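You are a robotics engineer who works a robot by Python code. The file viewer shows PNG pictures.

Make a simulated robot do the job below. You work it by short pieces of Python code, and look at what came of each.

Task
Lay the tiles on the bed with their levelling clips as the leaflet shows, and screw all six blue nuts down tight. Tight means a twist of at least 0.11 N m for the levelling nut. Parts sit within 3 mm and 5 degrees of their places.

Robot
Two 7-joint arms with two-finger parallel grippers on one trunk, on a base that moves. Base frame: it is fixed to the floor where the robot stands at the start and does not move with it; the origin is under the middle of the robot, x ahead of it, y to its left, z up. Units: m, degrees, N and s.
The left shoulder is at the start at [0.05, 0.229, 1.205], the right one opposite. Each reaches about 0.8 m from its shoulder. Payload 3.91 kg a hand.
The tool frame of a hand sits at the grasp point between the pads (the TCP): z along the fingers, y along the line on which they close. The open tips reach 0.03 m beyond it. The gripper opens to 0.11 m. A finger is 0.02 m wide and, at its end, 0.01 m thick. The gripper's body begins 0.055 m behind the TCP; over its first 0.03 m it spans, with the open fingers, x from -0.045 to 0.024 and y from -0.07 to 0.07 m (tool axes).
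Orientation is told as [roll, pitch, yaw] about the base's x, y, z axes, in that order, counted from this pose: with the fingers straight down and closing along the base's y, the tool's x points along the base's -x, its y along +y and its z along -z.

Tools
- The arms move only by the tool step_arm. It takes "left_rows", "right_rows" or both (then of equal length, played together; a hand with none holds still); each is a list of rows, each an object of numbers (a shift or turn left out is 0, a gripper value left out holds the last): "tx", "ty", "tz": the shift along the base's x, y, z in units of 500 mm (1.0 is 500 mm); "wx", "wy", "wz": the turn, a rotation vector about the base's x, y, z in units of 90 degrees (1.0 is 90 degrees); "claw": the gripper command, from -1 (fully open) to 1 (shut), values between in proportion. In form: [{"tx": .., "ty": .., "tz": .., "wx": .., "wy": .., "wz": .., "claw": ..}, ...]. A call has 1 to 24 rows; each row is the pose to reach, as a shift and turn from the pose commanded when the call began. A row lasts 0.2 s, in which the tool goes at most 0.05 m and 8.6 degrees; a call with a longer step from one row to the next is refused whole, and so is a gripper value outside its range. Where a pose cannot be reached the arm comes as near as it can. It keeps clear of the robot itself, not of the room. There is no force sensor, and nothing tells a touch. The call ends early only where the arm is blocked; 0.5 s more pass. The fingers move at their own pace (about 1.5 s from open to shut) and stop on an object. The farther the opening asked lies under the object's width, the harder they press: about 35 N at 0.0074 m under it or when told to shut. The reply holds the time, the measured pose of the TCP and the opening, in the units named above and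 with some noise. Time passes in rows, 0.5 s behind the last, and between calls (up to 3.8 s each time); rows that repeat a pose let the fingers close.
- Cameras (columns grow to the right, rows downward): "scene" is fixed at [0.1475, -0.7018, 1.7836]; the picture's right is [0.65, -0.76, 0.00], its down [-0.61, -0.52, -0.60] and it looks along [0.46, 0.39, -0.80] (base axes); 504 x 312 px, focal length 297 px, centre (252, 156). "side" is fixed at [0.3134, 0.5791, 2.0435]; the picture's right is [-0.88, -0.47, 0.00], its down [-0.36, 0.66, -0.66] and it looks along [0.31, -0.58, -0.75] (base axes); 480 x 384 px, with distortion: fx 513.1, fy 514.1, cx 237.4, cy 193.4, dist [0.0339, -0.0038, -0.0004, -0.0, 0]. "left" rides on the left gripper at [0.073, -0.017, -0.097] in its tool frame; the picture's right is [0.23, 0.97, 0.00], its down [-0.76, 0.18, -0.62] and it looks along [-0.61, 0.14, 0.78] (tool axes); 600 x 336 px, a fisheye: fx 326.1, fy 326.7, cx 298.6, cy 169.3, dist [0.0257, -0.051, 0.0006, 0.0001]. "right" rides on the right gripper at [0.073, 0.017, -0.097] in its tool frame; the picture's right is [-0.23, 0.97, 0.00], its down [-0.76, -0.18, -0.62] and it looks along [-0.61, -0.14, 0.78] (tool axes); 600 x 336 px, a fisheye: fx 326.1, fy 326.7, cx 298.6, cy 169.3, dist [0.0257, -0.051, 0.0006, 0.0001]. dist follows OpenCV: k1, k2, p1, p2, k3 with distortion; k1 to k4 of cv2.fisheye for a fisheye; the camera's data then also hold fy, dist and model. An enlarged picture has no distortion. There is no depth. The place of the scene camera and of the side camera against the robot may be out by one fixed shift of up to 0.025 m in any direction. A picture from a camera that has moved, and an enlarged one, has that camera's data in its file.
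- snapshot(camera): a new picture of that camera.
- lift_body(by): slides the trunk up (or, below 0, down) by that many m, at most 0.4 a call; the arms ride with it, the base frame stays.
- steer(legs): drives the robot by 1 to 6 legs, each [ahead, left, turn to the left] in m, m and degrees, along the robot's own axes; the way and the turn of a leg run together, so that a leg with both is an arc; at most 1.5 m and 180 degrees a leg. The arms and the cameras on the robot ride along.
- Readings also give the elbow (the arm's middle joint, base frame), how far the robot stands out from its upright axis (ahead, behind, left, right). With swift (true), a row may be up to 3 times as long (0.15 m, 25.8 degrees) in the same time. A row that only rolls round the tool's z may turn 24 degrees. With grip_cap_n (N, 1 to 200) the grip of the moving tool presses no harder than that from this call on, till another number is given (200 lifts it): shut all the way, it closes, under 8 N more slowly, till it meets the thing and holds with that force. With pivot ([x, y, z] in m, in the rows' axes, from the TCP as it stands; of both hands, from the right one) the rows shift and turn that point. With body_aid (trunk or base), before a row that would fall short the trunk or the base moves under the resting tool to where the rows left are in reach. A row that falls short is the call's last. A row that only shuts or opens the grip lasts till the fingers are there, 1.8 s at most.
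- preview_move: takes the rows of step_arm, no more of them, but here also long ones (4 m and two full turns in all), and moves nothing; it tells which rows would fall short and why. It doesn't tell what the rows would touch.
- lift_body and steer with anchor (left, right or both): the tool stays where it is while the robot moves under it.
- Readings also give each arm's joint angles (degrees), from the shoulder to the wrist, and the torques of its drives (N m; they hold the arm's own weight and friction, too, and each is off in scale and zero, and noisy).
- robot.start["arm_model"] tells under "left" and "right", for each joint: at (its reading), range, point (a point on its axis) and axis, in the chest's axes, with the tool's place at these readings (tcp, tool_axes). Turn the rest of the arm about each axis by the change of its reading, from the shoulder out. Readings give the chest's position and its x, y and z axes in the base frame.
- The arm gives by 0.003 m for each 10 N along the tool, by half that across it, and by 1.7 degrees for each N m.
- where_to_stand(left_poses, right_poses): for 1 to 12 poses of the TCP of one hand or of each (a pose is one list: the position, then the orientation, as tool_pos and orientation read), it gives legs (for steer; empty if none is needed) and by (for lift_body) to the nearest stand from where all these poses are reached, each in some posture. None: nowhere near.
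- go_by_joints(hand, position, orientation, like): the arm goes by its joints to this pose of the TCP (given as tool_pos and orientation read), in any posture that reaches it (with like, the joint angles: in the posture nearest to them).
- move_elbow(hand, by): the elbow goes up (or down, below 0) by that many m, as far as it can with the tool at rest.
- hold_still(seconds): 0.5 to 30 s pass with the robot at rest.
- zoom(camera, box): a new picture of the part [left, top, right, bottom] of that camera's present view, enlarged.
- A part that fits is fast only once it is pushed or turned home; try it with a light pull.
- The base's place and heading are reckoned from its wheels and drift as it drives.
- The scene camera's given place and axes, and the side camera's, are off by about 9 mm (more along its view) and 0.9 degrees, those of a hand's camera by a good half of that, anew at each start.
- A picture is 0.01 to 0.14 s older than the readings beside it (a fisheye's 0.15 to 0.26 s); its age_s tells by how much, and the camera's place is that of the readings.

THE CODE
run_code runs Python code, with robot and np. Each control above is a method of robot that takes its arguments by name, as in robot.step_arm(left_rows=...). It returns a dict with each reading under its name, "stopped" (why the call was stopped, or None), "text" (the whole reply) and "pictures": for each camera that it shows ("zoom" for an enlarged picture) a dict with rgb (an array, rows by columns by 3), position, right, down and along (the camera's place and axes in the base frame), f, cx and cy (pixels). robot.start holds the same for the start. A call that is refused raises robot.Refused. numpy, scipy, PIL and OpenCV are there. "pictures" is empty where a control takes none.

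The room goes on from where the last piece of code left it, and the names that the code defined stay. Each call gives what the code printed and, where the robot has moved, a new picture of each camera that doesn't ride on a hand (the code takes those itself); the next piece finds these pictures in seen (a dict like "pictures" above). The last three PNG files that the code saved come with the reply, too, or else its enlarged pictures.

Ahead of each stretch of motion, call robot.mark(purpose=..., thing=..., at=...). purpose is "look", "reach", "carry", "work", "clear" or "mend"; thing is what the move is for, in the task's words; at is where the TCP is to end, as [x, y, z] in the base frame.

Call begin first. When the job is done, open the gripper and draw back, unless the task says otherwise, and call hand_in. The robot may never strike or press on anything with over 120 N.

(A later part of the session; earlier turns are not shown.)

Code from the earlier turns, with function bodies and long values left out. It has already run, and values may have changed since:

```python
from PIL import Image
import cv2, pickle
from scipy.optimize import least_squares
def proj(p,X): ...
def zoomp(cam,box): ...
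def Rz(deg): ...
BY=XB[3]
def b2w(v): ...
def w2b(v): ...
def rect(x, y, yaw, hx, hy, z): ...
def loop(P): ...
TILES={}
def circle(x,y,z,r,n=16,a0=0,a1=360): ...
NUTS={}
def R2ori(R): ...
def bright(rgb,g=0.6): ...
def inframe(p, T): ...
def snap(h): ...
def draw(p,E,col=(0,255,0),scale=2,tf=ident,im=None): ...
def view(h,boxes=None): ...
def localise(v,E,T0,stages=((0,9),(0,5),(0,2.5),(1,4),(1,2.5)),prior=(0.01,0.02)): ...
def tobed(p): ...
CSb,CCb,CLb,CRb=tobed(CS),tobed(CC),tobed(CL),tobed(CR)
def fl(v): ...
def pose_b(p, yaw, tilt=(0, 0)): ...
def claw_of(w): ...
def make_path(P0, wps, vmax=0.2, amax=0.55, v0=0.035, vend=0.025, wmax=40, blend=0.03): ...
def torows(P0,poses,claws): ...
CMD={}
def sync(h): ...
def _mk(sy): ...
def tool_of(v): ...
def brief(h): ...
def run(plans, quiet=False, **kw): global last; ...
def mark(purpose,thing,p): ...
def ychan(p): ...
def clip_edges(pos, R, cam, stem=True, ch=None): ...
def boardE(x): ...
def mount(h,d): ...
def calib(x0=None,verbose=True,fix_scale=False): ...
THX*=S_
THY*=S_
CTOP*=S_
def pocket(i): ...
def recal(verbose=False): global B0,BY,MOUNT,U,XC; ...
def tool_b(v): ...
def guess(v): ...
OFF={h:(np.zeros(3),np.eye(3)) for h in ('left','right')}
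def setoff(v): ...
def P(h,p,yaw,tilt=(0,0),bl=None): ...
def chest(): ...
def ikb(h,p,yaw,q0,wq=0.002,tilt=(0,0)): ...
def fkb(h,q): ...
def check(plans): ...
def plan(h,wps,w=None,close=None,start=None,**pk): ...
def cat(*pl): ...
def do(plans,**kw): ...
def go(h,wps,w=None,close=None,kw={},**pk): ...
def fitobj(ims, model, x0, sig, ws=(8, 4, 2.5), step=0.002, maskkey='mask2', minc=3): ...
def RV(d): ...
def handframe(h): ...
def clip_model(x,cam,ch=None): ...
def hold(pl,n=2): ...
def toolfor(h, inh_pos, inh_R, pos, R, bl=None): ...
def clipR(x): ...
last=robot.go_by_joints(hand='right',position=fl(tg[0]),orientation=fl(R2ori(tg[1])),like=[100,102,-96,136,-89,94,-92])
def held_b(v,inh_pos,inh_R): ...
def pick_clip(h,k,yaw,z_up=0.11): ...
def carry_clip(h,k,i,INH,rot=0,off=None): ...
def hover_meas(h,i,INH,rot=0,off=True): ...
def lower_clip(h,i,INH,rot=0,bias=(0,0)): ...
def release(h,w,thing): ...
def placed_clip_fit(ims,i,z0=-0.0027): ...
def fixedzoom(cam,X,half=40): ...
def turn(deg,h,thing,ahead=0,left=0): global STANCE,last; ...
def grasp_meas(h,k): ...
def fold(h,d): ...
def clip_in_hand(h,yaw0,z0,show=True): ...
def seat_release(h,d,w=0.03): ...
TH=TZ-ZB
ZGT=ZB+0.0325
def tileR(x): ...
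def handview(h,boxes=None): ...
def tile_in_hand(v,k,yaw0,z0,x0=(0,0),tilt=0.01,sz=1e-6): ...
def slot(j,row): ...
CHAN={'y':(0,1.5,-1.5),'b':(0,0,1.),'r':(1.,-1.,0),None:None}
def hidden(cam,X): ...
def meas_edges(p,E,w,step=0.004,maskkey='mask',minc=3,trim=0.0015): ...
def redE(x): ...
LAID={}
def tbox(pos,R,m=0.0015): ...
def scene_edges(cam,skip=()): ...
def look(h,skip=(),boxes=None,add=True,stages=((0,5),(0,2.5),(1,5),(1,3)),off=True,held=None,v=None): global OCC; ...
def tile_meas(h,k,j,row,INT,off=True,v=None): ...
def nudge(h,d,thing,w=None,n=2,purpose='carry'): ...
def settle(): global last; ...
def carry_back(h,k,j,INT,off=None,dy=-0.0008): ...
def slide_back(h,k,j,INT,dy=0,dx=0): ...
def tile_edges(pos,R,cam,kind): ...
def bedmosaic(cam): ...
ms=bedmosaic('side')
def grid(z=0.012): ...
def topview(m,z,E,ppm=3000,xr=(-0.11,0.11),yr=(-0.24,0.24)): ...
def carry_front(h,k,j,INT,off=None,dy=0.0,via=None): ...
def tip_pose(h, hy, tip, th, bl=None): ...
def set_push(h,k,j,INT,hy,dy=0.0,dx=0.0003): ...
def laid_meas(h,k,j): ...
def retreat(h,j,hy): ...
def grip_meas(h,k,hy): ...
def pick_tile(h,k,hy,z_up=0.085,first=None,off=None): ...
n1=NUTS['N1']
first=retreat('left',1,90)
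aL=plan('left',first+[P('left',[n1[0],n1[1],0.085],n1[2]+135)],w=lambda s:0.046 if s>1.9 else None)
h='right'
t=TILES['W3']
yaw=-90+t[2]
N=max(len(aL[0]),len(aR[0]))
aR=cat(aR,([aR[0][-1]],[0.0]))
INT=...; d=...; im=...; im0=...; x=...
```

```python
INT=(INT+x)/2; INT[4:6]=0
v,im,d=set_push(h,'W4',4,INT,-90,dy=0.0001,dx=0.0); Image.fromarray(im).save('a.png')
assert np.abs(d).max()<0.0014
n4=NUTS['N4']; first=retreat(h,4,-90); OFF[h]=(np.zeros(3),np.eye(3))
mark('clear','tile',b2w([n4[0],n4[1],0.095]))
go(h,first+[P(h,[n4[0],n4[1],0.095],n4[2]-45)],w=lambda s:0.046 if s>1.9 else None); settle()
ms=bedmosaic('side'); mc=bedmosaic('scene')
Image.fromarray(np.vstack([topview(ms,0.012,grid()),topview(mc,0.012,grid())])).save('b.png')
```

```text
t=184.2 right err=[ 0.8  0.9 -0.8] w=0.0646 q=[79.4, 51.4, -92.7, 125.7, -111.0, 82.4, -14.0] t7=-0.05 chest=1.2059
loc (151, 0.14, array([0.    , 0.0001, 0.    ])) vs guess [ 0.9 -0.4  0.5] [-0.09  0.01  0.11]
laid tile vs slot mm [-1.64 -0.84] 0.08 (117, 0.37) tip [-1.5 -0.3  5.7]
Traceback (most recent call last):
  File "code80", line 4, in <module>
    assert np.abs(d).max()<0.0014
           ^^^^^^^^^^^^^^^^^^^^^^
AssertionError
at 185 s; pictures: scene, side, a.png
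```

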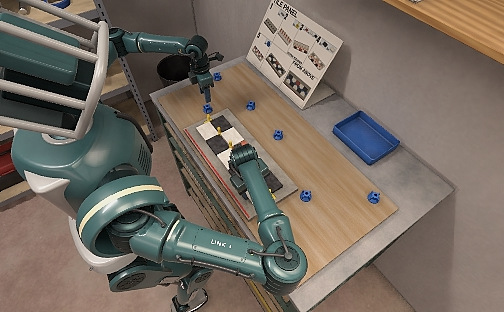

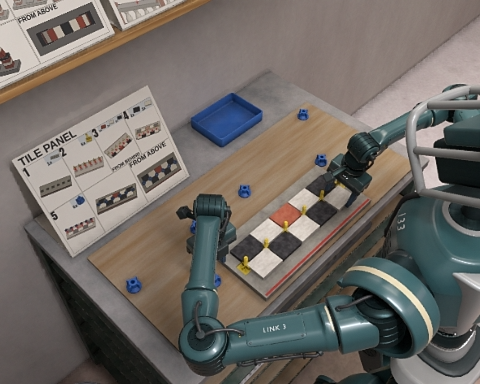

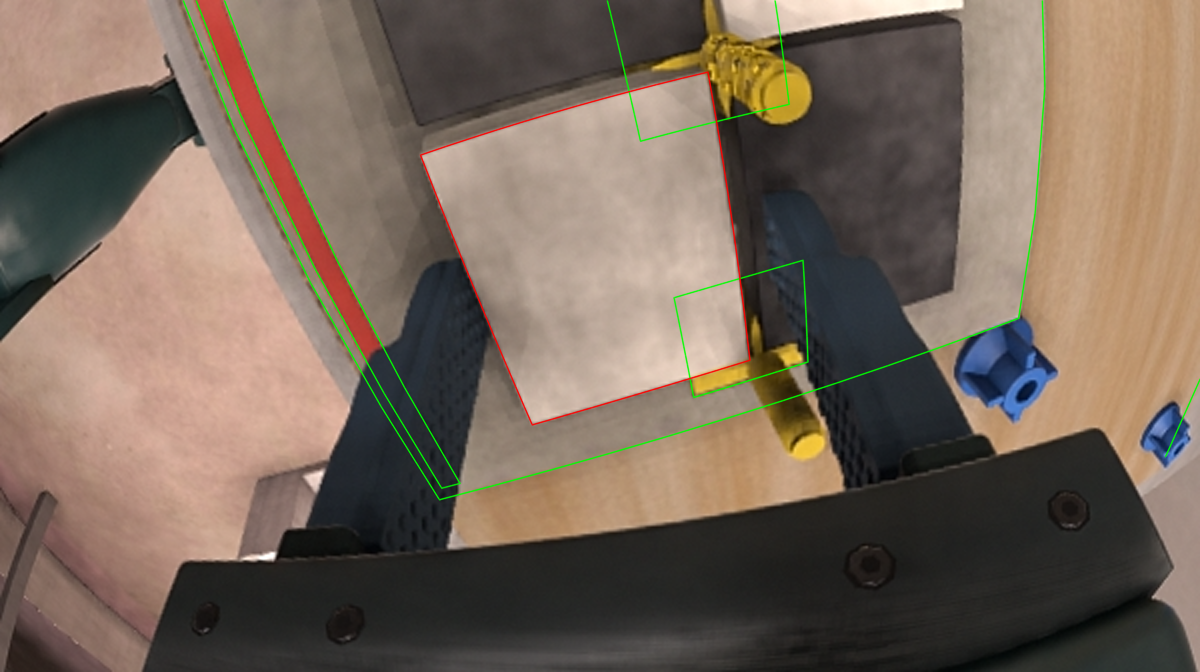

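```python
nudge(h,[0.0017,0,0],'tile',n=3,purpose='work')
n4=NUTS['N4']; first=retreat(h,4,-90); OFF[h]=(np.zeros(3),np.eye(3))
mark('clear','tile',b2w([n4[0],n4[1],0.095]))
go(h,first+[P(h,[n4[0],n4[1],0.095],n4[2]-45)],w=lambda s:0.046 if s>1.9 else None); settle()
ms=bedmosaic('side'); mc=bedmosaic('scene')
Image.fromarray(np.vstack([topview(ms,0.012,grid()),topview(mc,0.012,grid())])).save('b.png')
```

```text
t=185.4 right err=[ 1.5 -0.8 -0.6] w=0.0645 q=[79.5, 51.3, -92.6, 125.4, -110.9, 82.4, -14.1] t7=0.01 chest=1.2059
t=187.6 right err=[ 1.4 -1.4 -0.3] w=0.0463 q=[86.2, 46.8, -86.2, 84.4, -92.9, 91.0, -99.5] t7=0.02 chest=1.2059
at 188 s; pictures: scene, side, b.png
```

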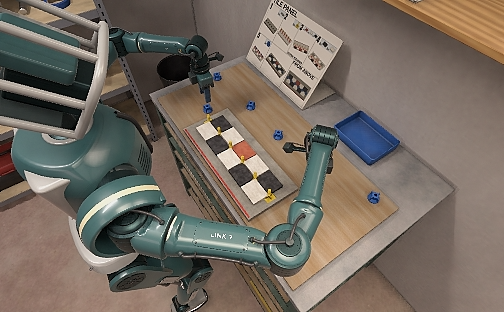

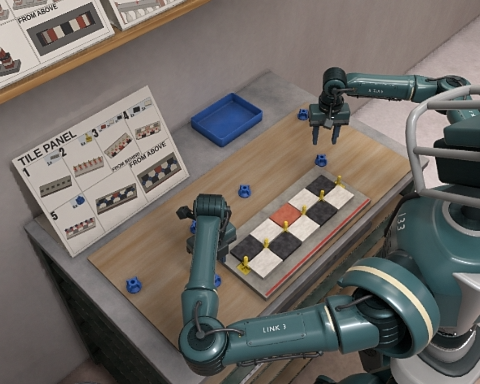

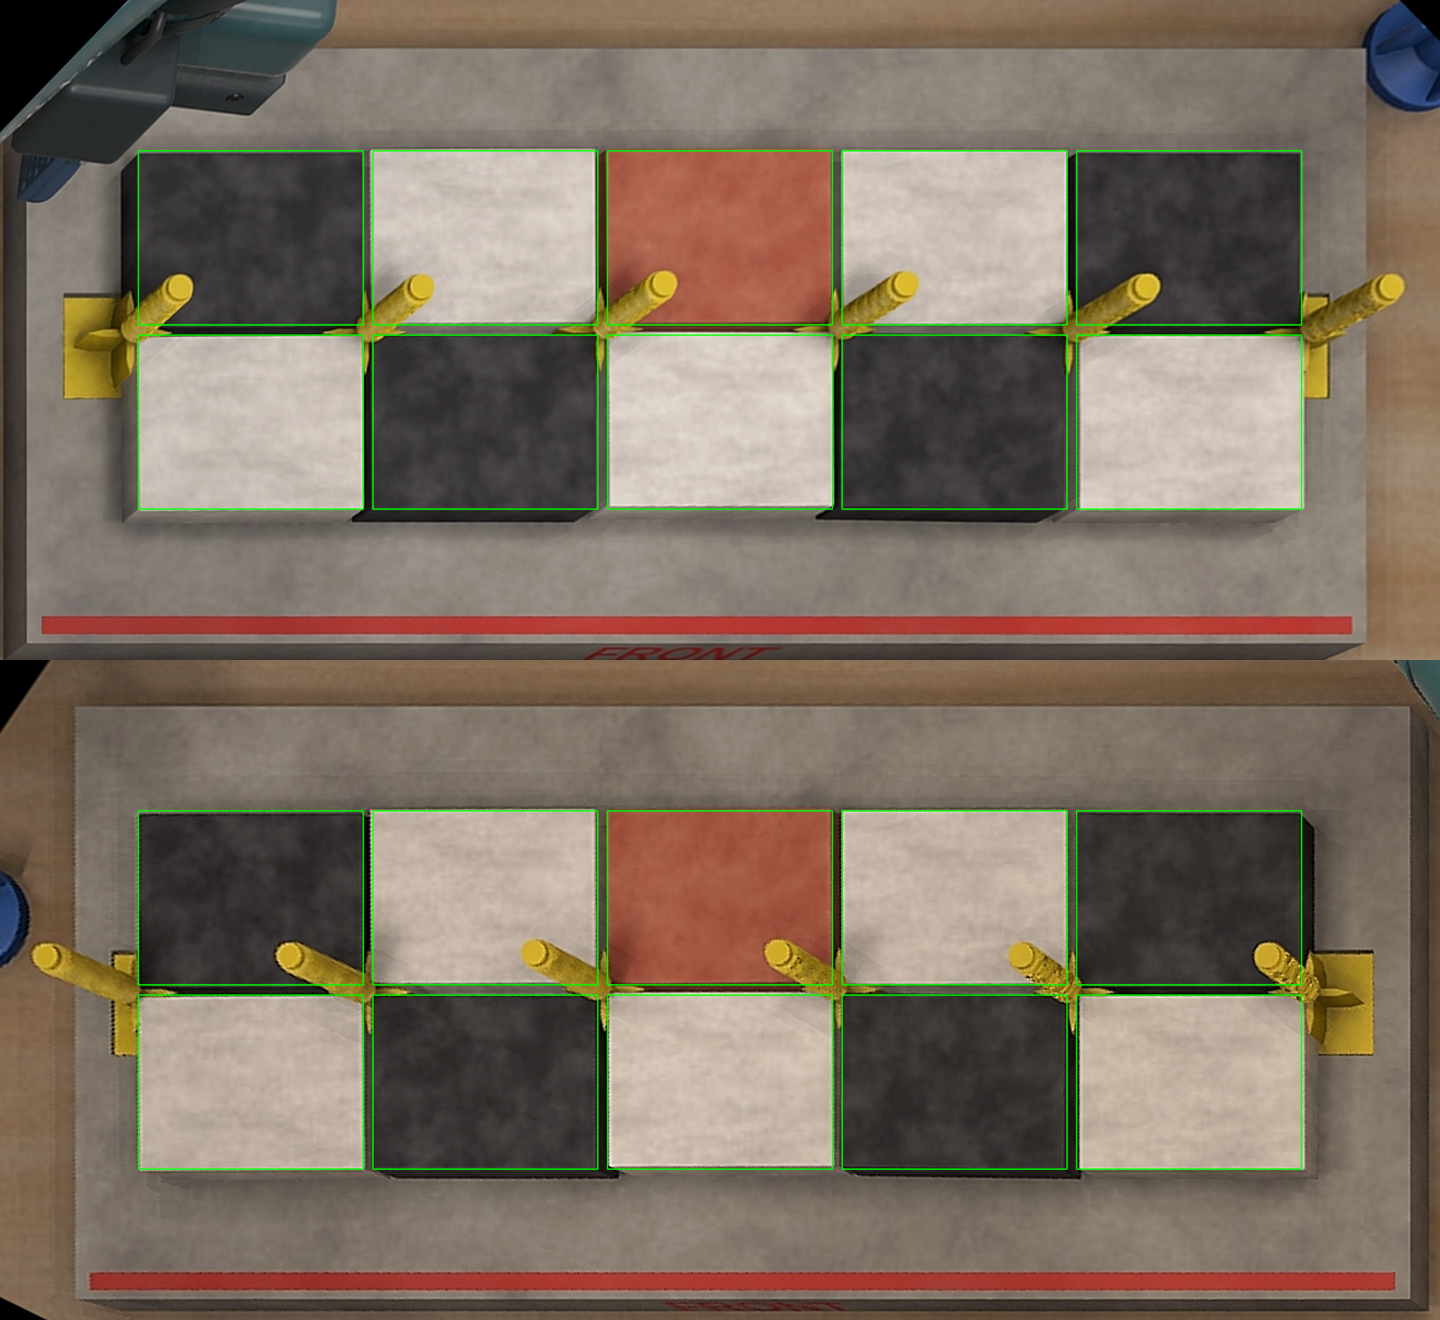

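```python
STEM={}
for i in range(6):
    x,n=placed_clip_fit([ms,mc],i); STEM[i]=x[:3]+[0,0,CTOP]; print(i,((STEM[i]-pocket(i))*1000).round(2),n)
# laid tiles as landmarks
for key in list(LAID):
    j=int(key[1]); row=1 if key[0]=='b' else -1; kind=('KWRWK' if row==1 else 'WKWKW')[j]
    m=lambda x:[(a,b,0) for a,b in loop(rect(x[0],x[1],x[2],THX,THY,0.012))]
    x,n=fitobj([ms,mc],m,np.r_[slot(j,row)[:2],0],[0.001,0.001,1],ws=(3,2),maskkey=None); LAID[key]=x
    print(key,kind,((x[:2]-slot(j,row)[:2])*1000).round(2),round(x[2],2),n)
vl=look('left'); vr=look('right'); recal(True)
za=zoomp('left',[240,20,380,160]); zb=zoomp('right',[240,20,380,160])
Image.fromarray(np.hstack([cv2.resize(z['rgb'],None,fx=1.25,fy=1.25,interpolation=cv2.INTER_CUBIC) for z in (za,zb)])).save('a.png')
Image.fromarray(np.vstack([draw(inframe(v_['full'],v_['Tb']),v_['E']) for v_ in (vl,vr)])).save('b.png')
```

```text
0 [-0.45  0.42 44.13] (45, 0.09)
1 [-0.38  0.41 44.15] (44, 0.07)
2 [ 0.67  0.09 44.18] (46, 0.16)
3 [ 0.6   0.08 44.2 ] (42, 0.12)
4 [-0.23  0.2  44.19] (45, 0.13)
5 [-0.38 -0.57 44.25] (46, 0.08)
b0 K [-0.75  0.12] 0.25 (222, 0.12)
b1 W [0.55 0.78] 0.23 (256, 0.1)
b2 R [0.44 0.23] 0.6 (245, 0.27)
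b3 W [0.23 0.01] 0.09 (257, 0.11)
b4 K [-0.63  0.46] -0.02 (248, 0.15)
f0 W [-0.33 -0.01] 0.43 (260, 0.09)
f1 K [0.13 0.58] 0.11 (227, 0.13)
f2 W [ 0.94 -0.35] 0.13 (258, 0.08)
f3 K [0.46 0.63] -0.72 (233, 0.14)
f4 W [-0.17 -0.92] 0.05 (263, 0.07)
loc (229, 0.06, array([0.0001, 0.0001, 0.0001])) vs guess [-0.5 -0.   0.1] [ 0.03  0.03 -0.02]
left tool in bed [0.0351 0.2767 0.0854] [ -0.21   0.21 172.95] off [ 1.2 -0.9 -0.4] [-0.11  0.27  0.05]
loc (52, 0.09, array([0.0002, 0.0002, 0.0004])) vs guess [1.5 1.1 2.9] [-0.06  0.   -0.08]
right tool in bed [ 0.1083 -0.2581  0.0965] [ -0.37  -0.28 -43.19] off [-1.3  0.2 -1.5] [ 0.43 -0.18  0.19]
left [0.0046, 0.0034, 0.0032, 0.0018, -0.0007, -0.0081] +- [0.0001, 0.0001, 0.0003, 0.0002, 0.0003, 0.0005]
right [0.0016, -0.0038, 0.005, 0.0021, 0.0033, 0.004] +- [0.0001, 0.0001, 0.0003, 0.0003, 0.0003, 0.0005]
s 0.9982 +- 0.0004
z 0.9094 +- 0.0003
delta 0.0008 +- 0.0001
hw 0.0097 +- 0.0001
xc -0.0002 +- 0.0002
st [[0.6038, -0.2609, -15.8651], [0.6043, -0.2643, -16.2075], [0.6039, -0.262, -15.8833], [0.602, -0.2667, -16.5391], [0.6036, -0.2623, -15.9774]] +- [[0.0008, 0.0008, 0.0632], [0.0003, 0.0003, 0.0463], [0.0002, 0.0002, 0.031], [0.0001, 0.0001, 0.0305], [0.0002, 0.0002, 0.0309]]
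[[ 1.42 -0.21  0.65 -0.02  0.18  0.04]
 [ 0.63 -1.19 -0.36  0.15 -0.04 -0.03]
 [ 0.26 -0.14 -0.18  0.17 -0.11 -0.12]
 [-0.8   0.9   0.03 -0.04 -0.06  0.06]
 [ 0.42 -0.37 -0.49  0.02 -0.01  0.04]
 [-1.5  -0.46 -0.83  0.06  0.06 -0.02]
 [ 0.63 -1.24 -0.39  0.04 -0.06  0.02]
 [-0.52 -0.12 -0.35  0.05  0.03  0.03]
 [-0.13 -0.06 -0.33  0.08  0.11  0.03]
 [ 0.04  0.63  0.07 -0.06 -0.03 -0.05]
 [-0.66  0.61  0.01  0.07 -0.04 -0.06]
 [ 0.43  0.5   0.35 -0.04 -0.03  0.06]]
[[-1.1, -1.2], [-0.3, -1.0], [0.9, 0.8], [-1.0, 2.7], [-0.1, -0.3], [1.4, -0.9], [-0.0, 0.9], [-1.0, -1.7], [0.5, -0.3], [-0.0, -0.5], [-1.3, -0.0], [1.0, 2.5], [0.3, -0.6], [-1.4, -0.6]]
at 188 s; pictures: a.png, b.png
```

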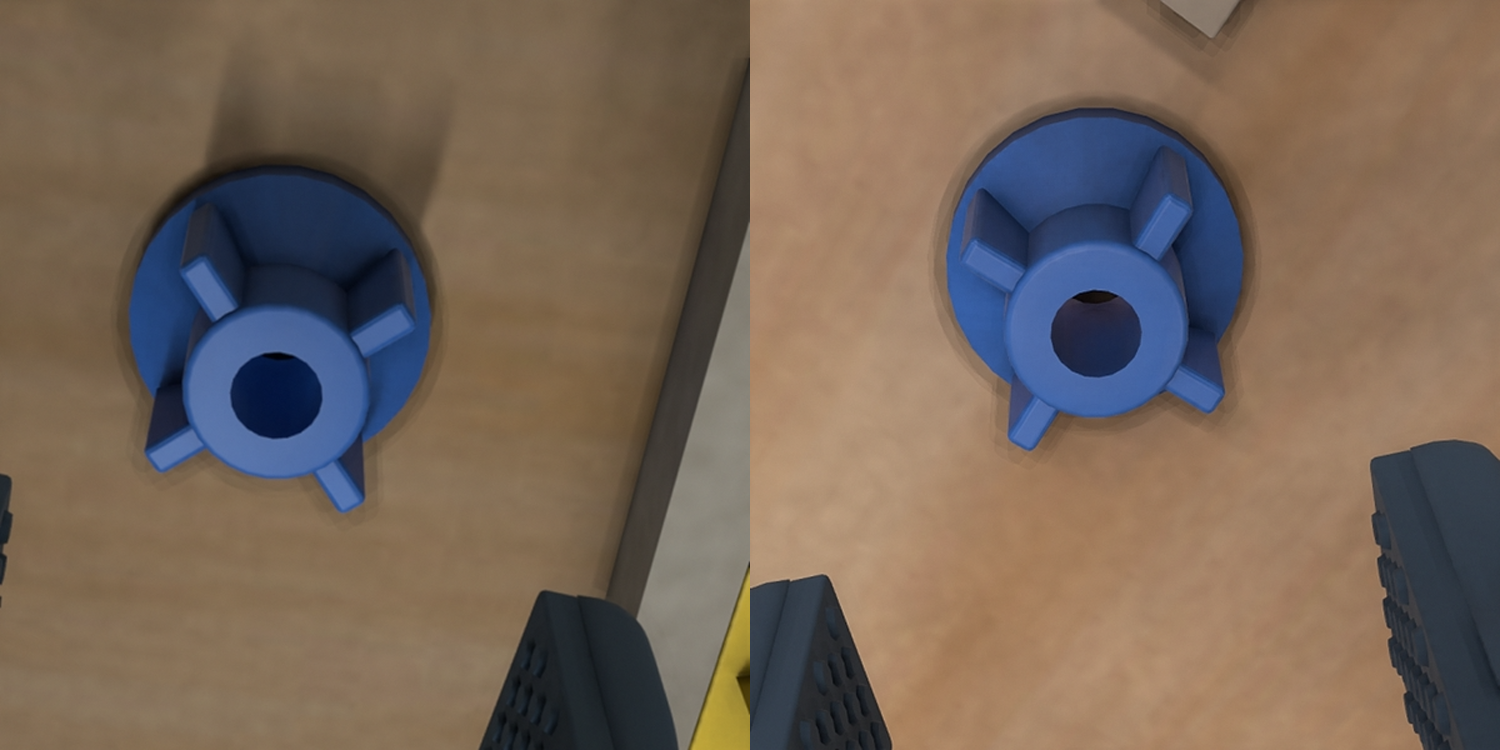

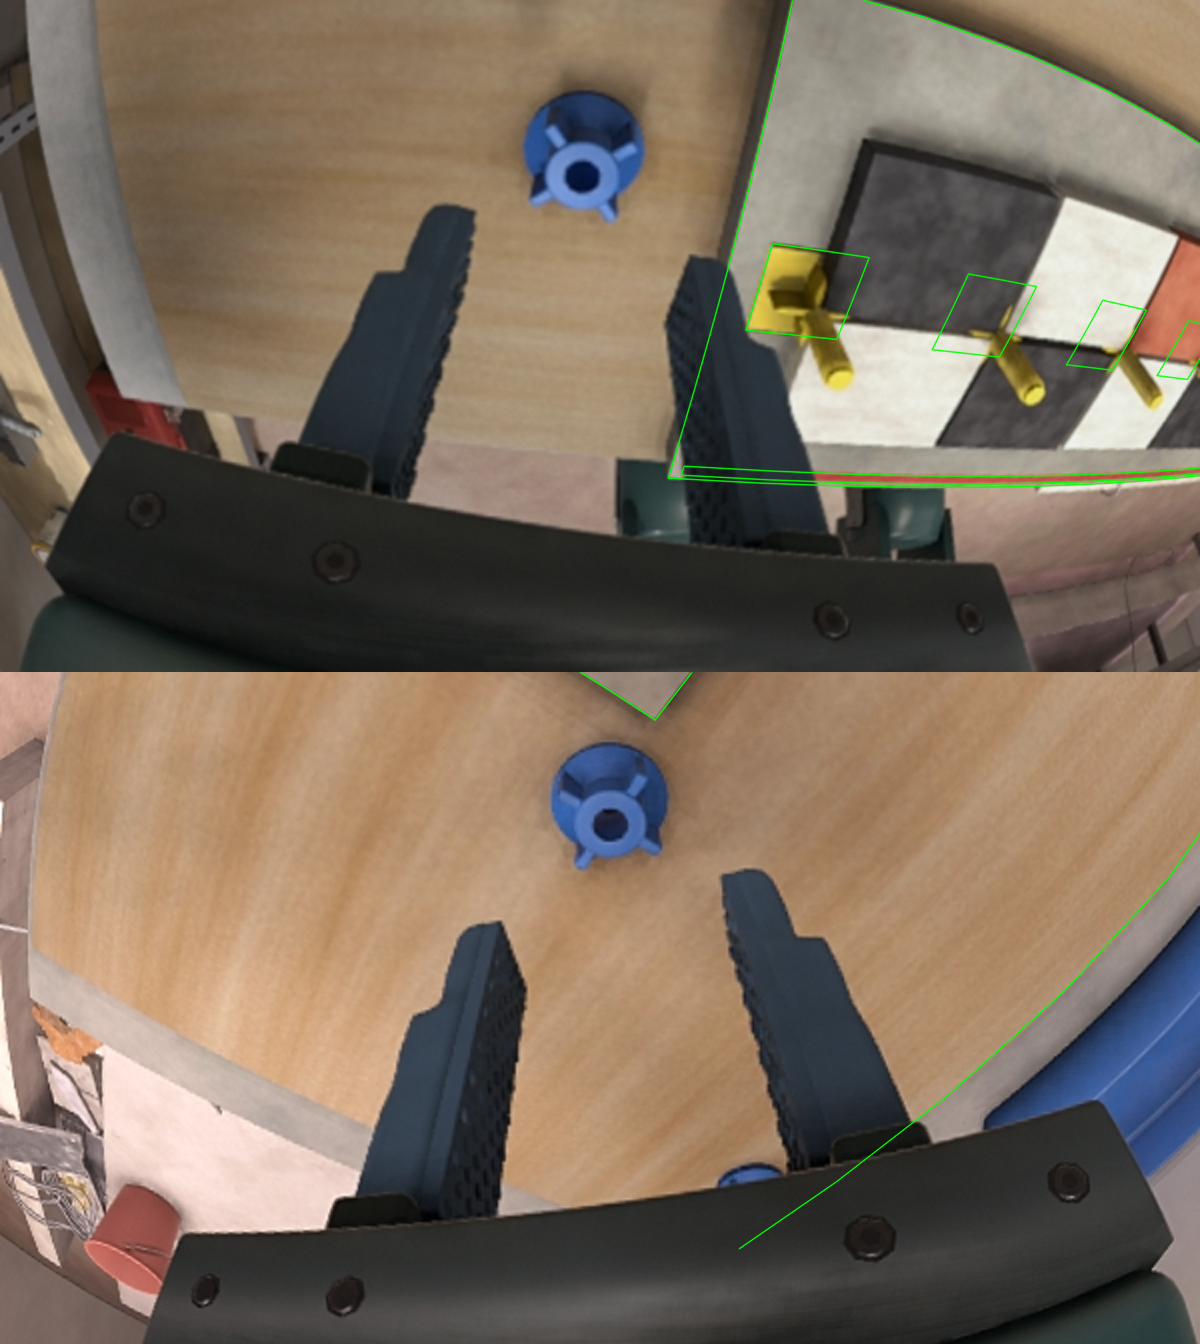

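```python
ZBT=-0.0182
CHAN['u']=(-1.,0,1.)
KIND={f'b{j}':'KWRWK'[j] for j in range(5)}; KIND.update({f'f{j}':'WKWKW'[j] for j in range(5)})
def laid_edges(cam):
    E=[]
    for key,t in LAID.items():
        kind=KIND[key]; es=tile_edges(np.array([t[0],t[1],0.012-TH]),Rz(t[2]),cam,kind); j=int(key[1])
        if kind=='W': E+=es
        else:
            E.append(es[2] if key[0]=='b' else es[0])
            if j==0: E.append(es[3])
            if j==4: E.append(es[1])
    return E
_se=scene_edges
def scene_edges(cam,skip=()):
    return [e for i,e in enumerate(_se(cam,skip)) if not 8<=i<24]+laid_edges(cam)
ND=dict(H=0.0243,rh=0.00525,ru=0.0106,rf=0.0189,rw=0.0178,tw=0.0018,hw=0.0228)
def nut_edges(pos,R,cam,D=ND,flange=True,wings=True):
    E=[]; c=R.T@(cam-pos); a0=np.degrees(np.arctan2(c[1],c[0]))
    E+=[(a,b,1) for a,b in circle(0,0,D['H'],D['rh'],n=12)]
    E+=[(a,b,-1) for a,b in circle(0,0,D['H'],D['ru'],n=6,a0=a0-60,a1=a0+60)]
    if flange: E+=[(a,b,-1,'u') for a,b in circle(0,0,0,D['rf'],n=10,a0=a0-65,a1=a0+65)]
    if wings:
        for k in range(4):
            Q=Rz(90*k); z=D['hw']; P4=[Q@np.array(v) for v in ([0.012,-D['tw'],z],[D['rw'],-D['tw'],z],[D['rw'],D['tw'],z],[0.012,D['tw'],z])]
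            E+=[(P4[0],P4[1],-1),(P4[1],P4[2],-1),(P4[2],P4[3],-1)]
    return [(pos+R@e[0],pos+R@e[1])+tuple(e[2:]) for e in E]
q=inframe(za,vl['Tb']); q['f32']=q['rgb'].astype(np.float32); n1=NUTS['N1']
keys=list(ND)
def m(x): return nut_edges(np.array([x[0],x[1],ZBT]),Rz(x[2]),q['position'],dict(zip(keys,x[3:])))
x,n=fitobj([q],m,np.r_[n1,[ND[k] for k in keys]],[0.0003,0.0003,2,0.0003]+[0.0005]*6,ws=(6,4,3),maskkey=None,step=0.001); print(x,n,n1)
Image.fromarray(draw(q,m(x),scale=2)).save('a.png')
```

```text
[ 0.0363  0.2764 38.9256  0.0264  0.0053  0.0107  0.018   0.017   0.0015  0.0253] (113, 0.19) [ 0.0354  0.2763 38.    ]
at 188 s; pictures: a.png
```

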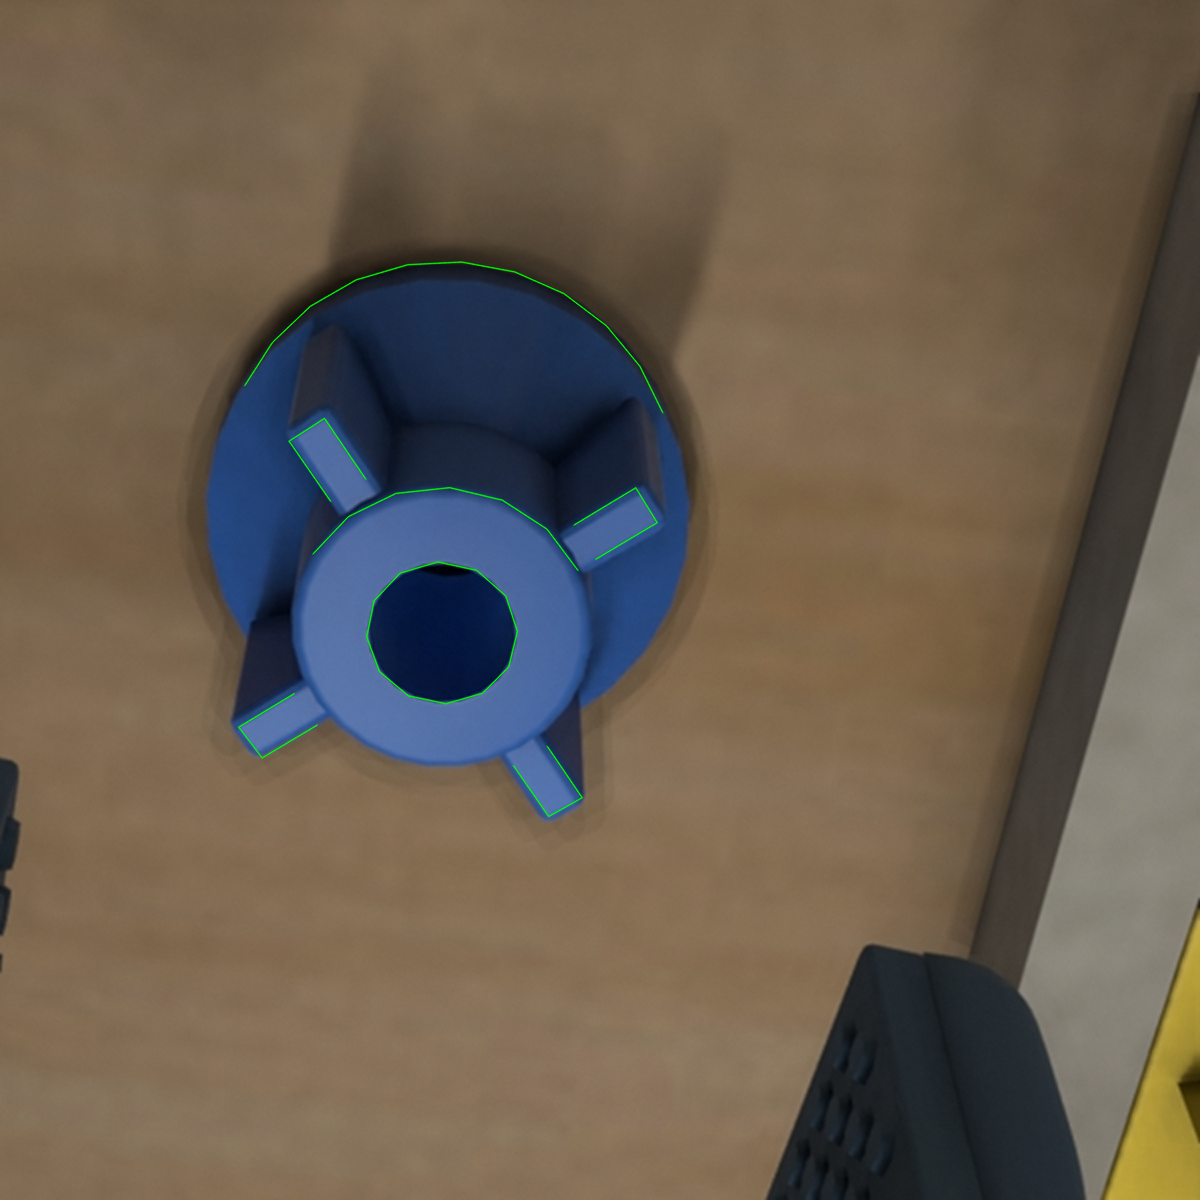

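```python
def fitmulti(ims,model,x0,sig,ws=(4,3,2),step=0.001,maskkey=None):
    # model(x,cam)->edges
    x=np.array(x0,float); x0=x.copy(); sig=np.array(sig,float)
    for w in ws:
        Ms=[]
        for p in ims:
            M=meas_edges(p,model(x,p['position']),w*p.get('ws',1),step=step,maskkey=maskkey,trim=0.0006)
            if M: Ms.append((p,np.array([m[0] for m in M]),np.array([m[1] for m in M]),np.array([m[2] for m in M]),np.array([m[3] for m in M])))
        def raw(x):
            out=[]
            for p,ei,t,u,n in Ms:
                E=model(x,p['position']); A=np.array([e[0] for e in E]); B=np.array([e[1] for e in E]); out.append(((proj(p,A[ei]+(B[ei]-A[ei])*t[:,None])-u)*n).sum(1))
            return np.concatenate(out)
        x=least_squares(lambda x:np.r_[raw(x),(x-x0)/sig*0.5],x,loss='cauchy',f_scale=0.25*w,x_scale=sig).x; r=raw(x)
    return x,(len(r),round(float(np.median(np.abs(r))),2))
q['ws']=2.5
def m(x,cam): return nut_edges(np.array([x[0],x[1],ZBT]),Rz(x[2]),cam,dict(zip(keys,x[3:])))
x,n=fitmulti([q,CSb,CCb],m,np.r_[n1[:2],38.9,0.0248,0.0053,0.0107,0.0189,0.0172,0.0015,0.0237],[0.001,0.001,2,0.002]+[0.001]*6,ws=(3,2,1.5)); print(x.round(5),n)
ND.update(zip(keys,x[3:]))
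Image.fromarray(draw(q,m(x,q['position']),scale=2)).save('a.png')
for k in NUTS:
    x,n=fitmulti([CSb,CCb],lambda x,cam:nut_edges(np.array([x[0],x[1],x[3]]),Rz(x[2]),cam),np.r_[NUTS[k],ZBT],[0.001,0.001,3,0.001],ws=(2.5,2,1.5)); print(k,NUTS[k],x,n); NUTS[k]=x[:3]
```

```text
[ 0.0354  0.2764 37.8839  0.0244  0.0053  0.0108  0.0187  0.0176  0.0015  0.0226] (359, 0.2)
N0 [ 0.1695  0.429  24.    ] [ 0.1693  0.4291 25.112  -0.0182] (245, 0.2)
N1 [ 0.0354  0.2763 38.    ] [ 0.0353  0.2763 37.9542 -0.0181] (240, 0.15)
N2 [ 0.1914  0.1918 -9.    ] [ 0.1913  0.1917 -9.3657 -0.0182] (241, 0.17)
N3 [ 0.1891  0.0018 -2.    ] [ 0.189   0.0018 -1.9876 -0.018 ] (244, 0.17)
N4 [ 0.107  -0.2583  2.    ] [ 0.107  -0.2582  1.5849 -0.0181] (240, 0.17)
N5 [ 0.2881 -0.3892 -7.    ] [ 0.288  -0.3892 -8.6157 -0.0183] (249, 0.19)
at 188 s; pictures: a.png
```

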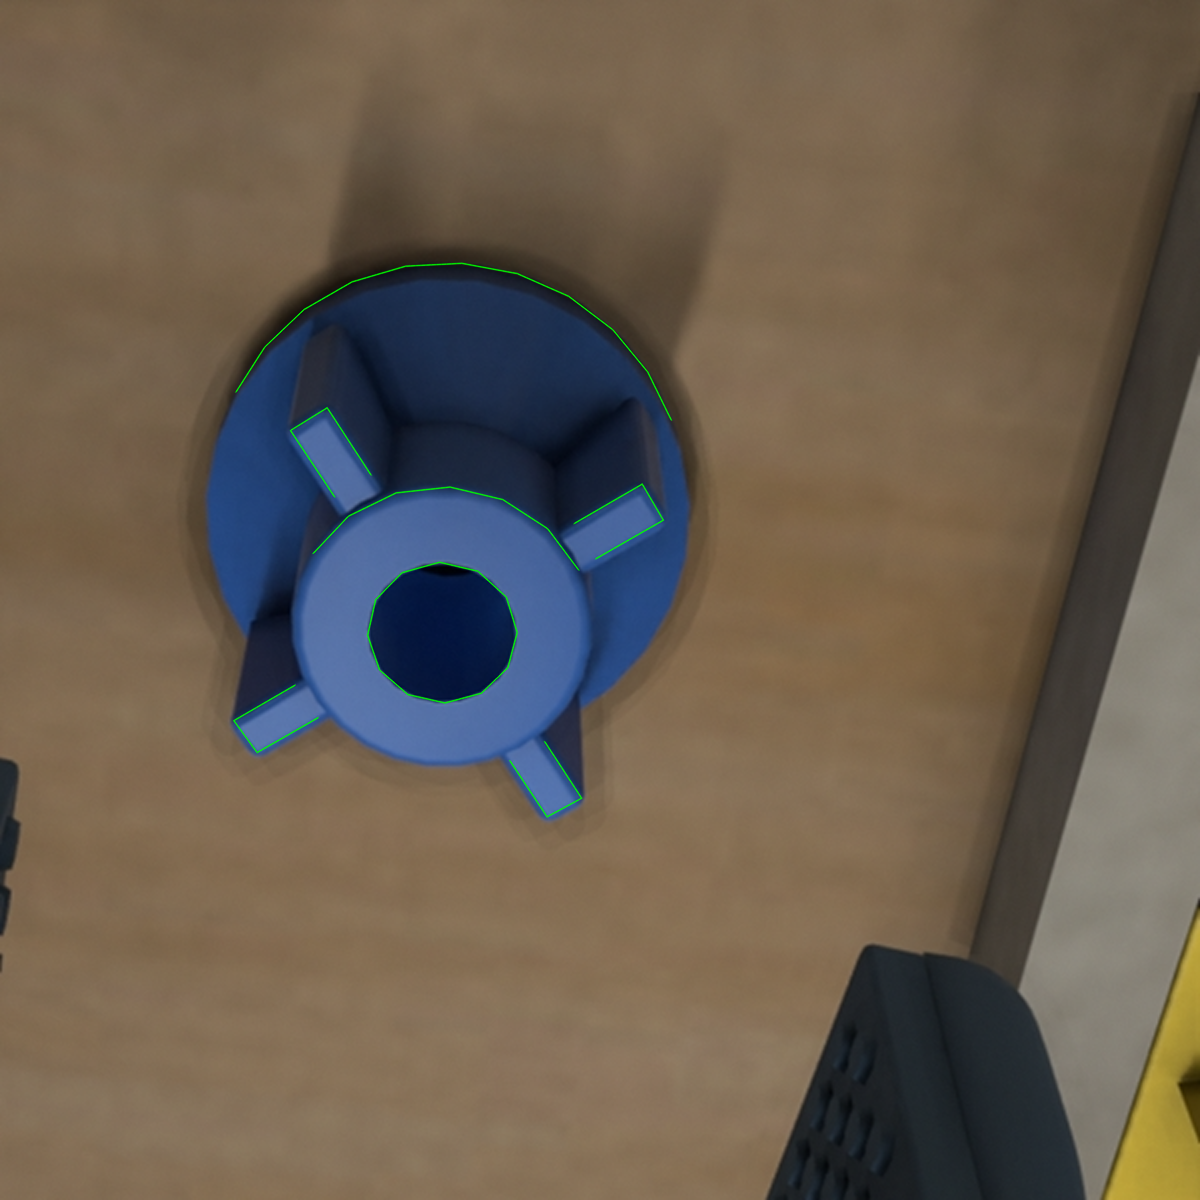

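```python
ZGN=ZBT+0.0105+0.03; WN=0.0205
h='left'; setoff(vl); n1=NUTS['N1']
mark('reach','blue nut',b2w([n1[0],n1[1],ZGN]))
go(h,[P(h,[n1[0],n1[1],ZGN],n1[2]+135)],close=WN,vend=0.012); settle(); print(brief(h))
def nutR(x): return RV([x[4],x[5],0])@Rz(x[3])
def nut_in_hand(h,x0=None,sz=0.001,tilt=1.0,box=None):
    z=zoomp(h,box or ([235,55,375,195] if h=='right' else [225,55,365,195])); z['f32']=z['rgb'].astype(np.float32); q=inframe(z,handframe(h))
    x0=np.array([0,0,-0.0405,45,0,0]) if x0 is None else x0
    def m(x,cam):
        E=nut_edges(x[:3],nutR(x),cam,wings=True); c=cam-x[:3]
        # only what the fingers leave in view
        return E
    x,n=fitmulti([q],lambda x,cam:nut_edges(x[:3],nutR(x),cam,wings=False),x0,[0.002,0.002,sz,1e-3,0.01,0.01],ws=(14,8))
    x,n=fitmulti([q],m,x,[0.002,0.002,sz,4,tilt,tilt],ws=(7,4,3))
    print('nut in hand',x.round(5),n); return x,draw(q,m(x,q['position']),scale=1.25),z
v=look(h); p,R=tool_b(v); print('expected z',ZBT-p[2],(p[:2]-n1[:2])*1000)
INN,im,z=nut_in_hand(h,np.array([0,0,ZBT-p[2],45,0,0]))
Image.fromarray(np.hstack([im,cv2.resize(bright(z['rgb']),None,fx=1.25,fy=1.25,interpolation=cv2.INTER_CUBIC)])).save('a.png')
```

```text
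left tool in bed [0.0352 0.2767 0.0854] [ -0.21   0.2  172.98] off [ 0.8 -0.8 -0.3] [-0.12  0.26  0.09]
t=190.5 left err=[-0.7 -0.1 -1.4] w=0.0248 q=[69.7, 53.7, -79.1, 102.4, -102.6, 87.0, 40.9] t7=-0.08 chest=1.2059
t=191.1 left err=[-0.7 -0.1 -1.4] w=0.0248 q=[69.7, 53.7, -79.1, 102.4, -102.6, 87.0, 40.9] t7=-0.09 chest=1.2059
loc (311, 0.13, array([0., 0., 0.])) vs guess [1.3 1.7 1.3] [ 0.01  0.07 -0.01]
left tool in bed [0.0357 0.2761 0.0217] [  0.21  -0.15 172.96] off [ 0.5 -0.4  0.3] [0.02 0.04 0.08]
expected z -0.039886922337762636 [ 0.3896 -0.269 ]
nut in hand [ 0.0001  0.     -0.0394 45.1497  0.143  -0.121 ] (121, 0.39)
at 191 s; pictures: scene, side, a.png
```

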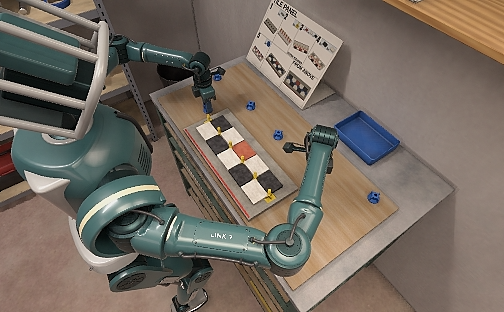

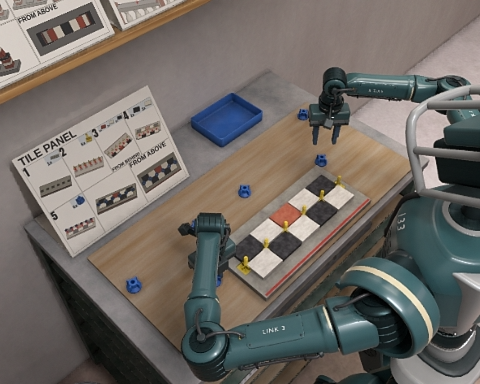

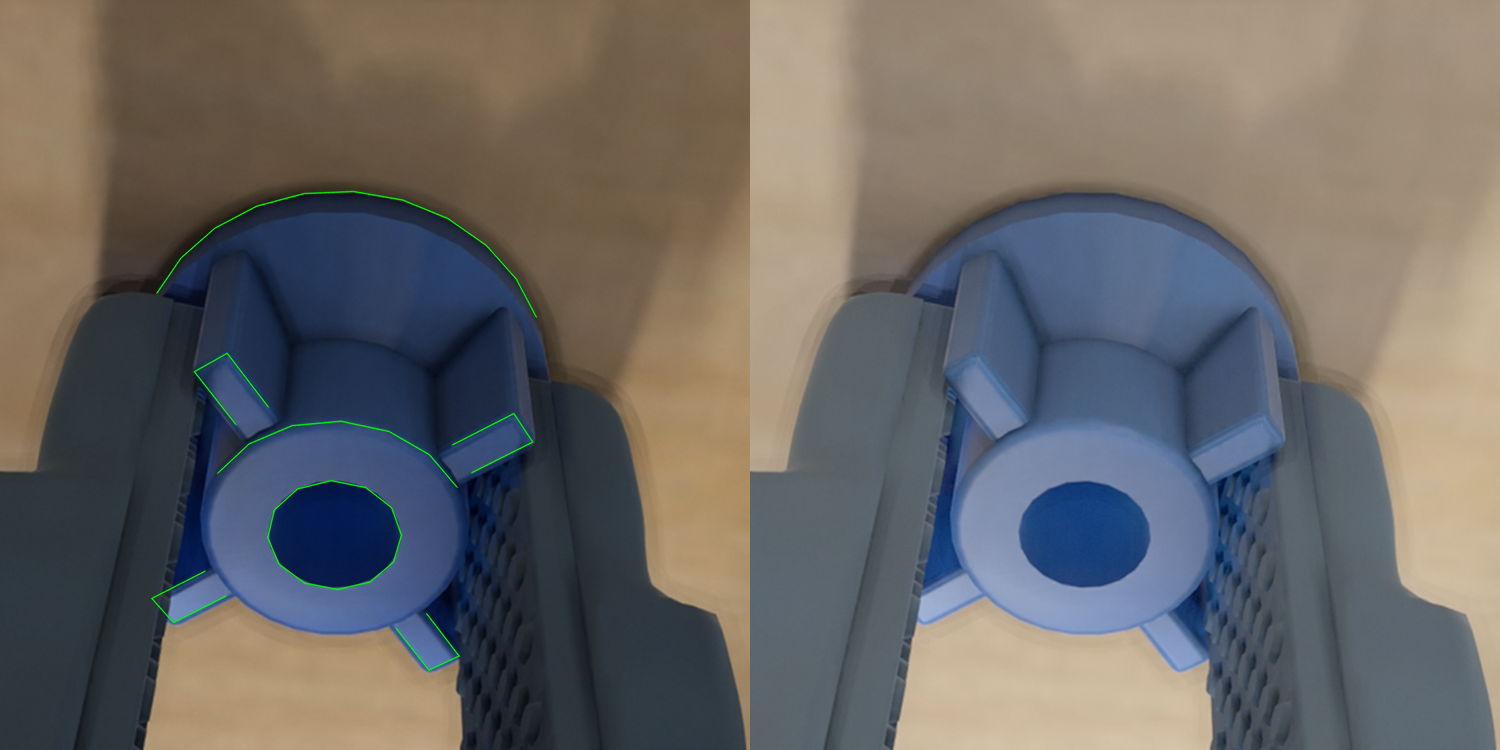

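```python
INN=np.array([0.0,0.0,-0.0398,45,0,0])
def nut_hover_meas(h,i,INN,off=True,add=True):
    v=look(h,off=off,add=add); p,R=held_b(v,INN[:3],nutR(INN)); d=p-STEM[i]
    print('nut bottom vs stem top mm',(d*1000).round(2),'height over tiles',round((p[2]-0.012)*1000,2),'tilt',R2ori(tool_b(v)[1]).round(2)); return v,d
def carry_nut(h,i,INN,yaw,yaw_mid=None,off=None):
    if off is not None: OFF[h]=off
    p0=w2b(CMD[h][0]); y0=R2ori(Rz(BY).T@CMD[h][1])[2]; zt=STEM[i][2]-INN[2]; s=STEM[i]
    dy=(yaw-y0+180)%360-180; dist=np.linalg.norm(p0[:2]-s[:2])
    wps=[P(h,[p0[0],p0[1],p0[2]+0.012],y0,bl=0.005),P(h,[p0[0],p0[1],zt+0.02],y0+dy*0.3,bl=0.035),P(h,[s[0],s[1],zt+0.025],y0+dy*0.92,bl=0.02),P(h,[s[0],s[1],zt+0.003],yaw)]
    mark('carry','blue nut',b2w([s[0],s[1],zt])); go(h,wps,vend=0.012); settle()
    return nut_hover_meas(h,i,INN)
v,d=carry_nut(h,0,INN,262)
x,im,z=nut_in_hand(h,INN)
Image.fromarray(draw(inframe(v['full'],v['Tb']),v['E'])).save('a.png')
za=fixedzoom('scene',STEM[0],half=22); zb=fixedzoom('side',STEM[0],half=30)
Image.fromarray(np.hstack([im,cv2.resize(za['rgb'],(1211,750),interpolation=cv2.INTER_CUBIC)])).save('b.png')
```

```text
t=194.1 left err=[-0.8  0.4 -1. ] w=0.0248 q=[75.1, 46.0, -75.1, 112.8, -98.0, 97.7, 147.1] t7=-0.04 chest=1.2029
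loc (315, 0.1, array([0., 0., 0.])) vs guess [0.4 1.4 0.3] [ 0.04  0.1  -0.04]
left tool in bed [-0.0009  0.1966  0.0872] [ -0.01   0.17 -97.89] off [ 0.8 -1.2  0. ] [-0.14  0.1  -0.03]
nut bottom vs stem top mm [-0.43  0.79  3.27] height over tiles 35.39 tilt [ -0.01   0.17 -97.89]
nut in hand [ 0.0001  0.0001 -0.0397 45.0108  0.0856  0.3689] (92, 0.41)
at 195 s; pictures: scene, side, a.png, b.png
```

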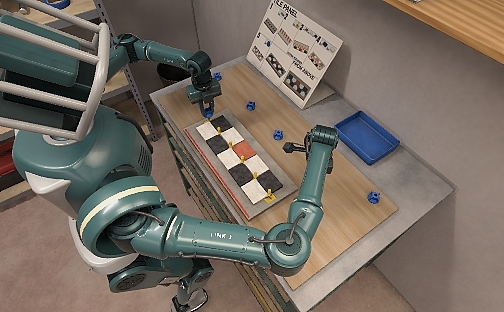

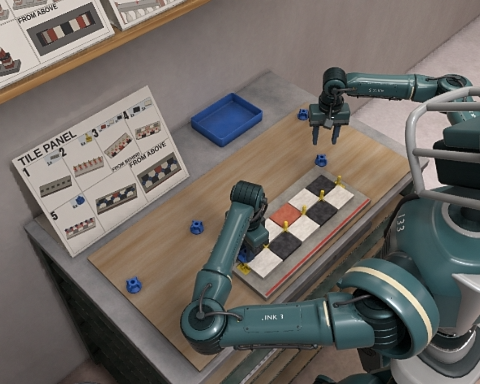

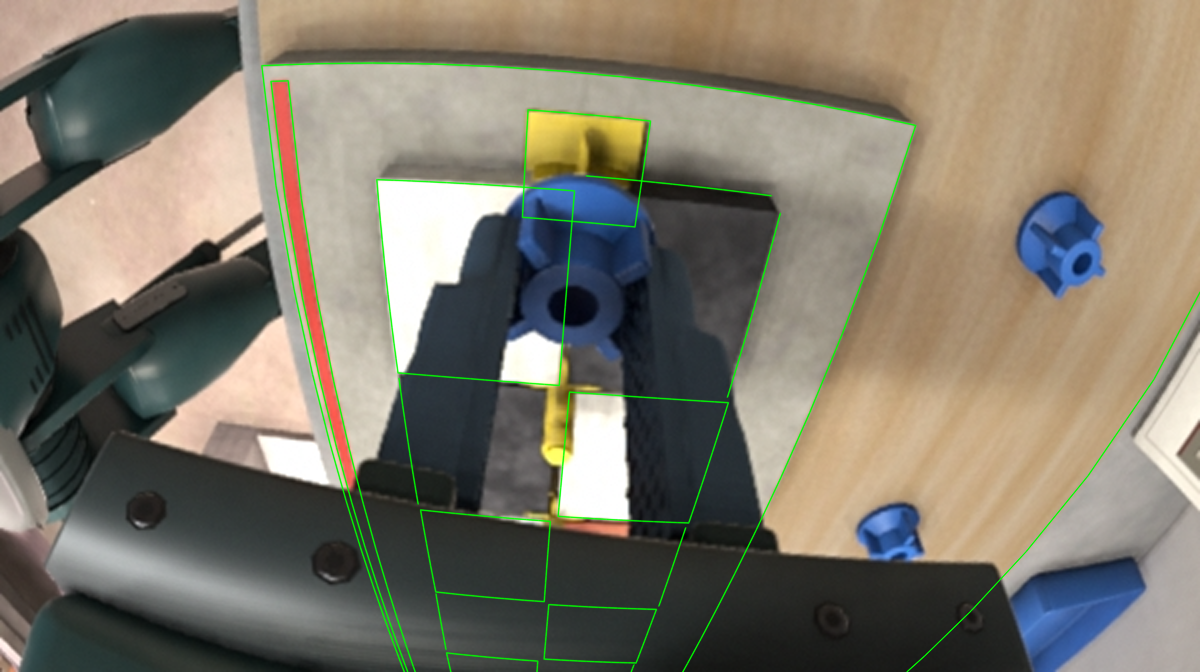

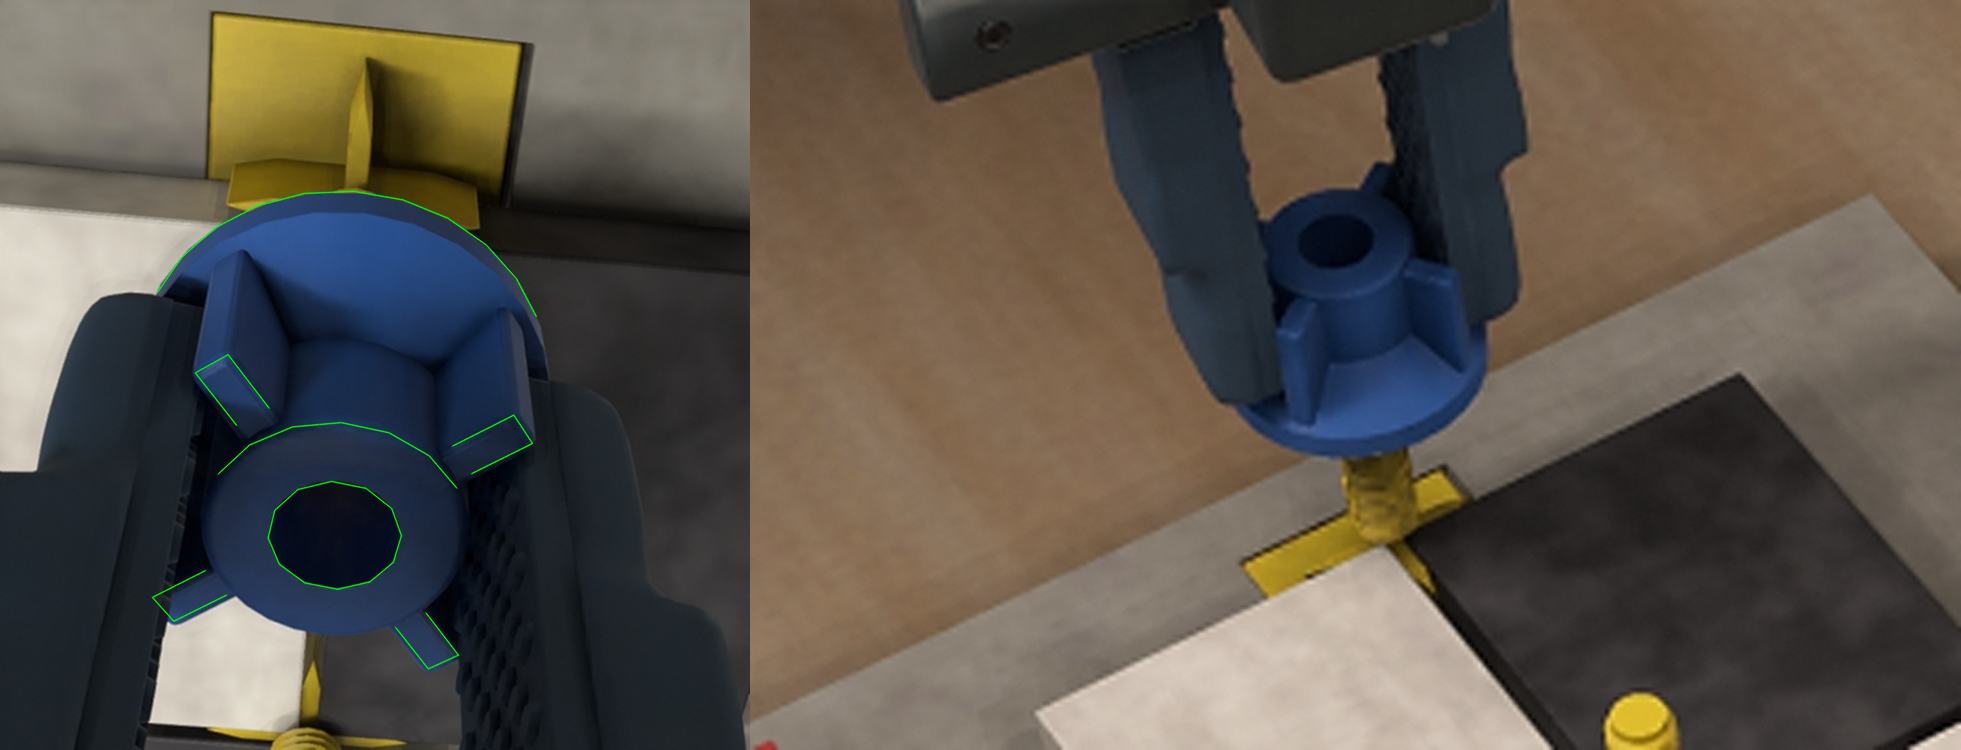

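```python
def zmove(h,dz,dxy=(0,0),n=None,v=0.012):
    n=n or max(1,int(np.ceil(abs(dz)/(v*0.2)))); p,R=CMD[h]; dxy=Rz(BY)@np.r_[dxy,0]
    return [(p+dxy*min(1,(k+1)/min(n,1))+[0,0,dz*(k+1)/n],R) for k in range(n)],[None]*n
mark('carry','blue nut',CMD[h][0]+[0,0,-0.007])
run({h:zmove(h,-d[2]-0.004,-d[:2])}); settle()
v,d=nut_hover_meas(h,0,INN,off=False,add=False); x,im,z=nut_in_hand(h,INN); print('cmd nut z',(w2b(CMD[h][0]-OFF[h][0])[2]+INN[2]-STEM[0][2])*1000, last[h+'_joint torques'])
Image.fromarray(im).save('a.png')
```

```text
t=195.7 left err=[-1.8 -0.5 -0.5] w=0.024 q=[74.4, 45.9, -75.6, 112.8, -98.9, 97.0, 147.1] t7=-0.02 chest=1.2029
loc (314, 0.11, array([0., 0., 0.])) vs guess [-0.5  1.   2.3] [-0.02 -0.05  0.06]
nut bottom vs stem top mm [-0.72 -0.14 -3.91] height over tiles 28.22 tilt [  0.02   0.16 -97.92]
nut in hand [ 0.0001  0.0001 -0.0396 45.011   0.0406  0.3068] (95, 0.37)
cmd nut z -4.000166448402252 [11.22, 1.93, 6.03, 1.12, -0.03, -0.02, -0.01]
at 196 s; pictures: scene, side, a.png
```

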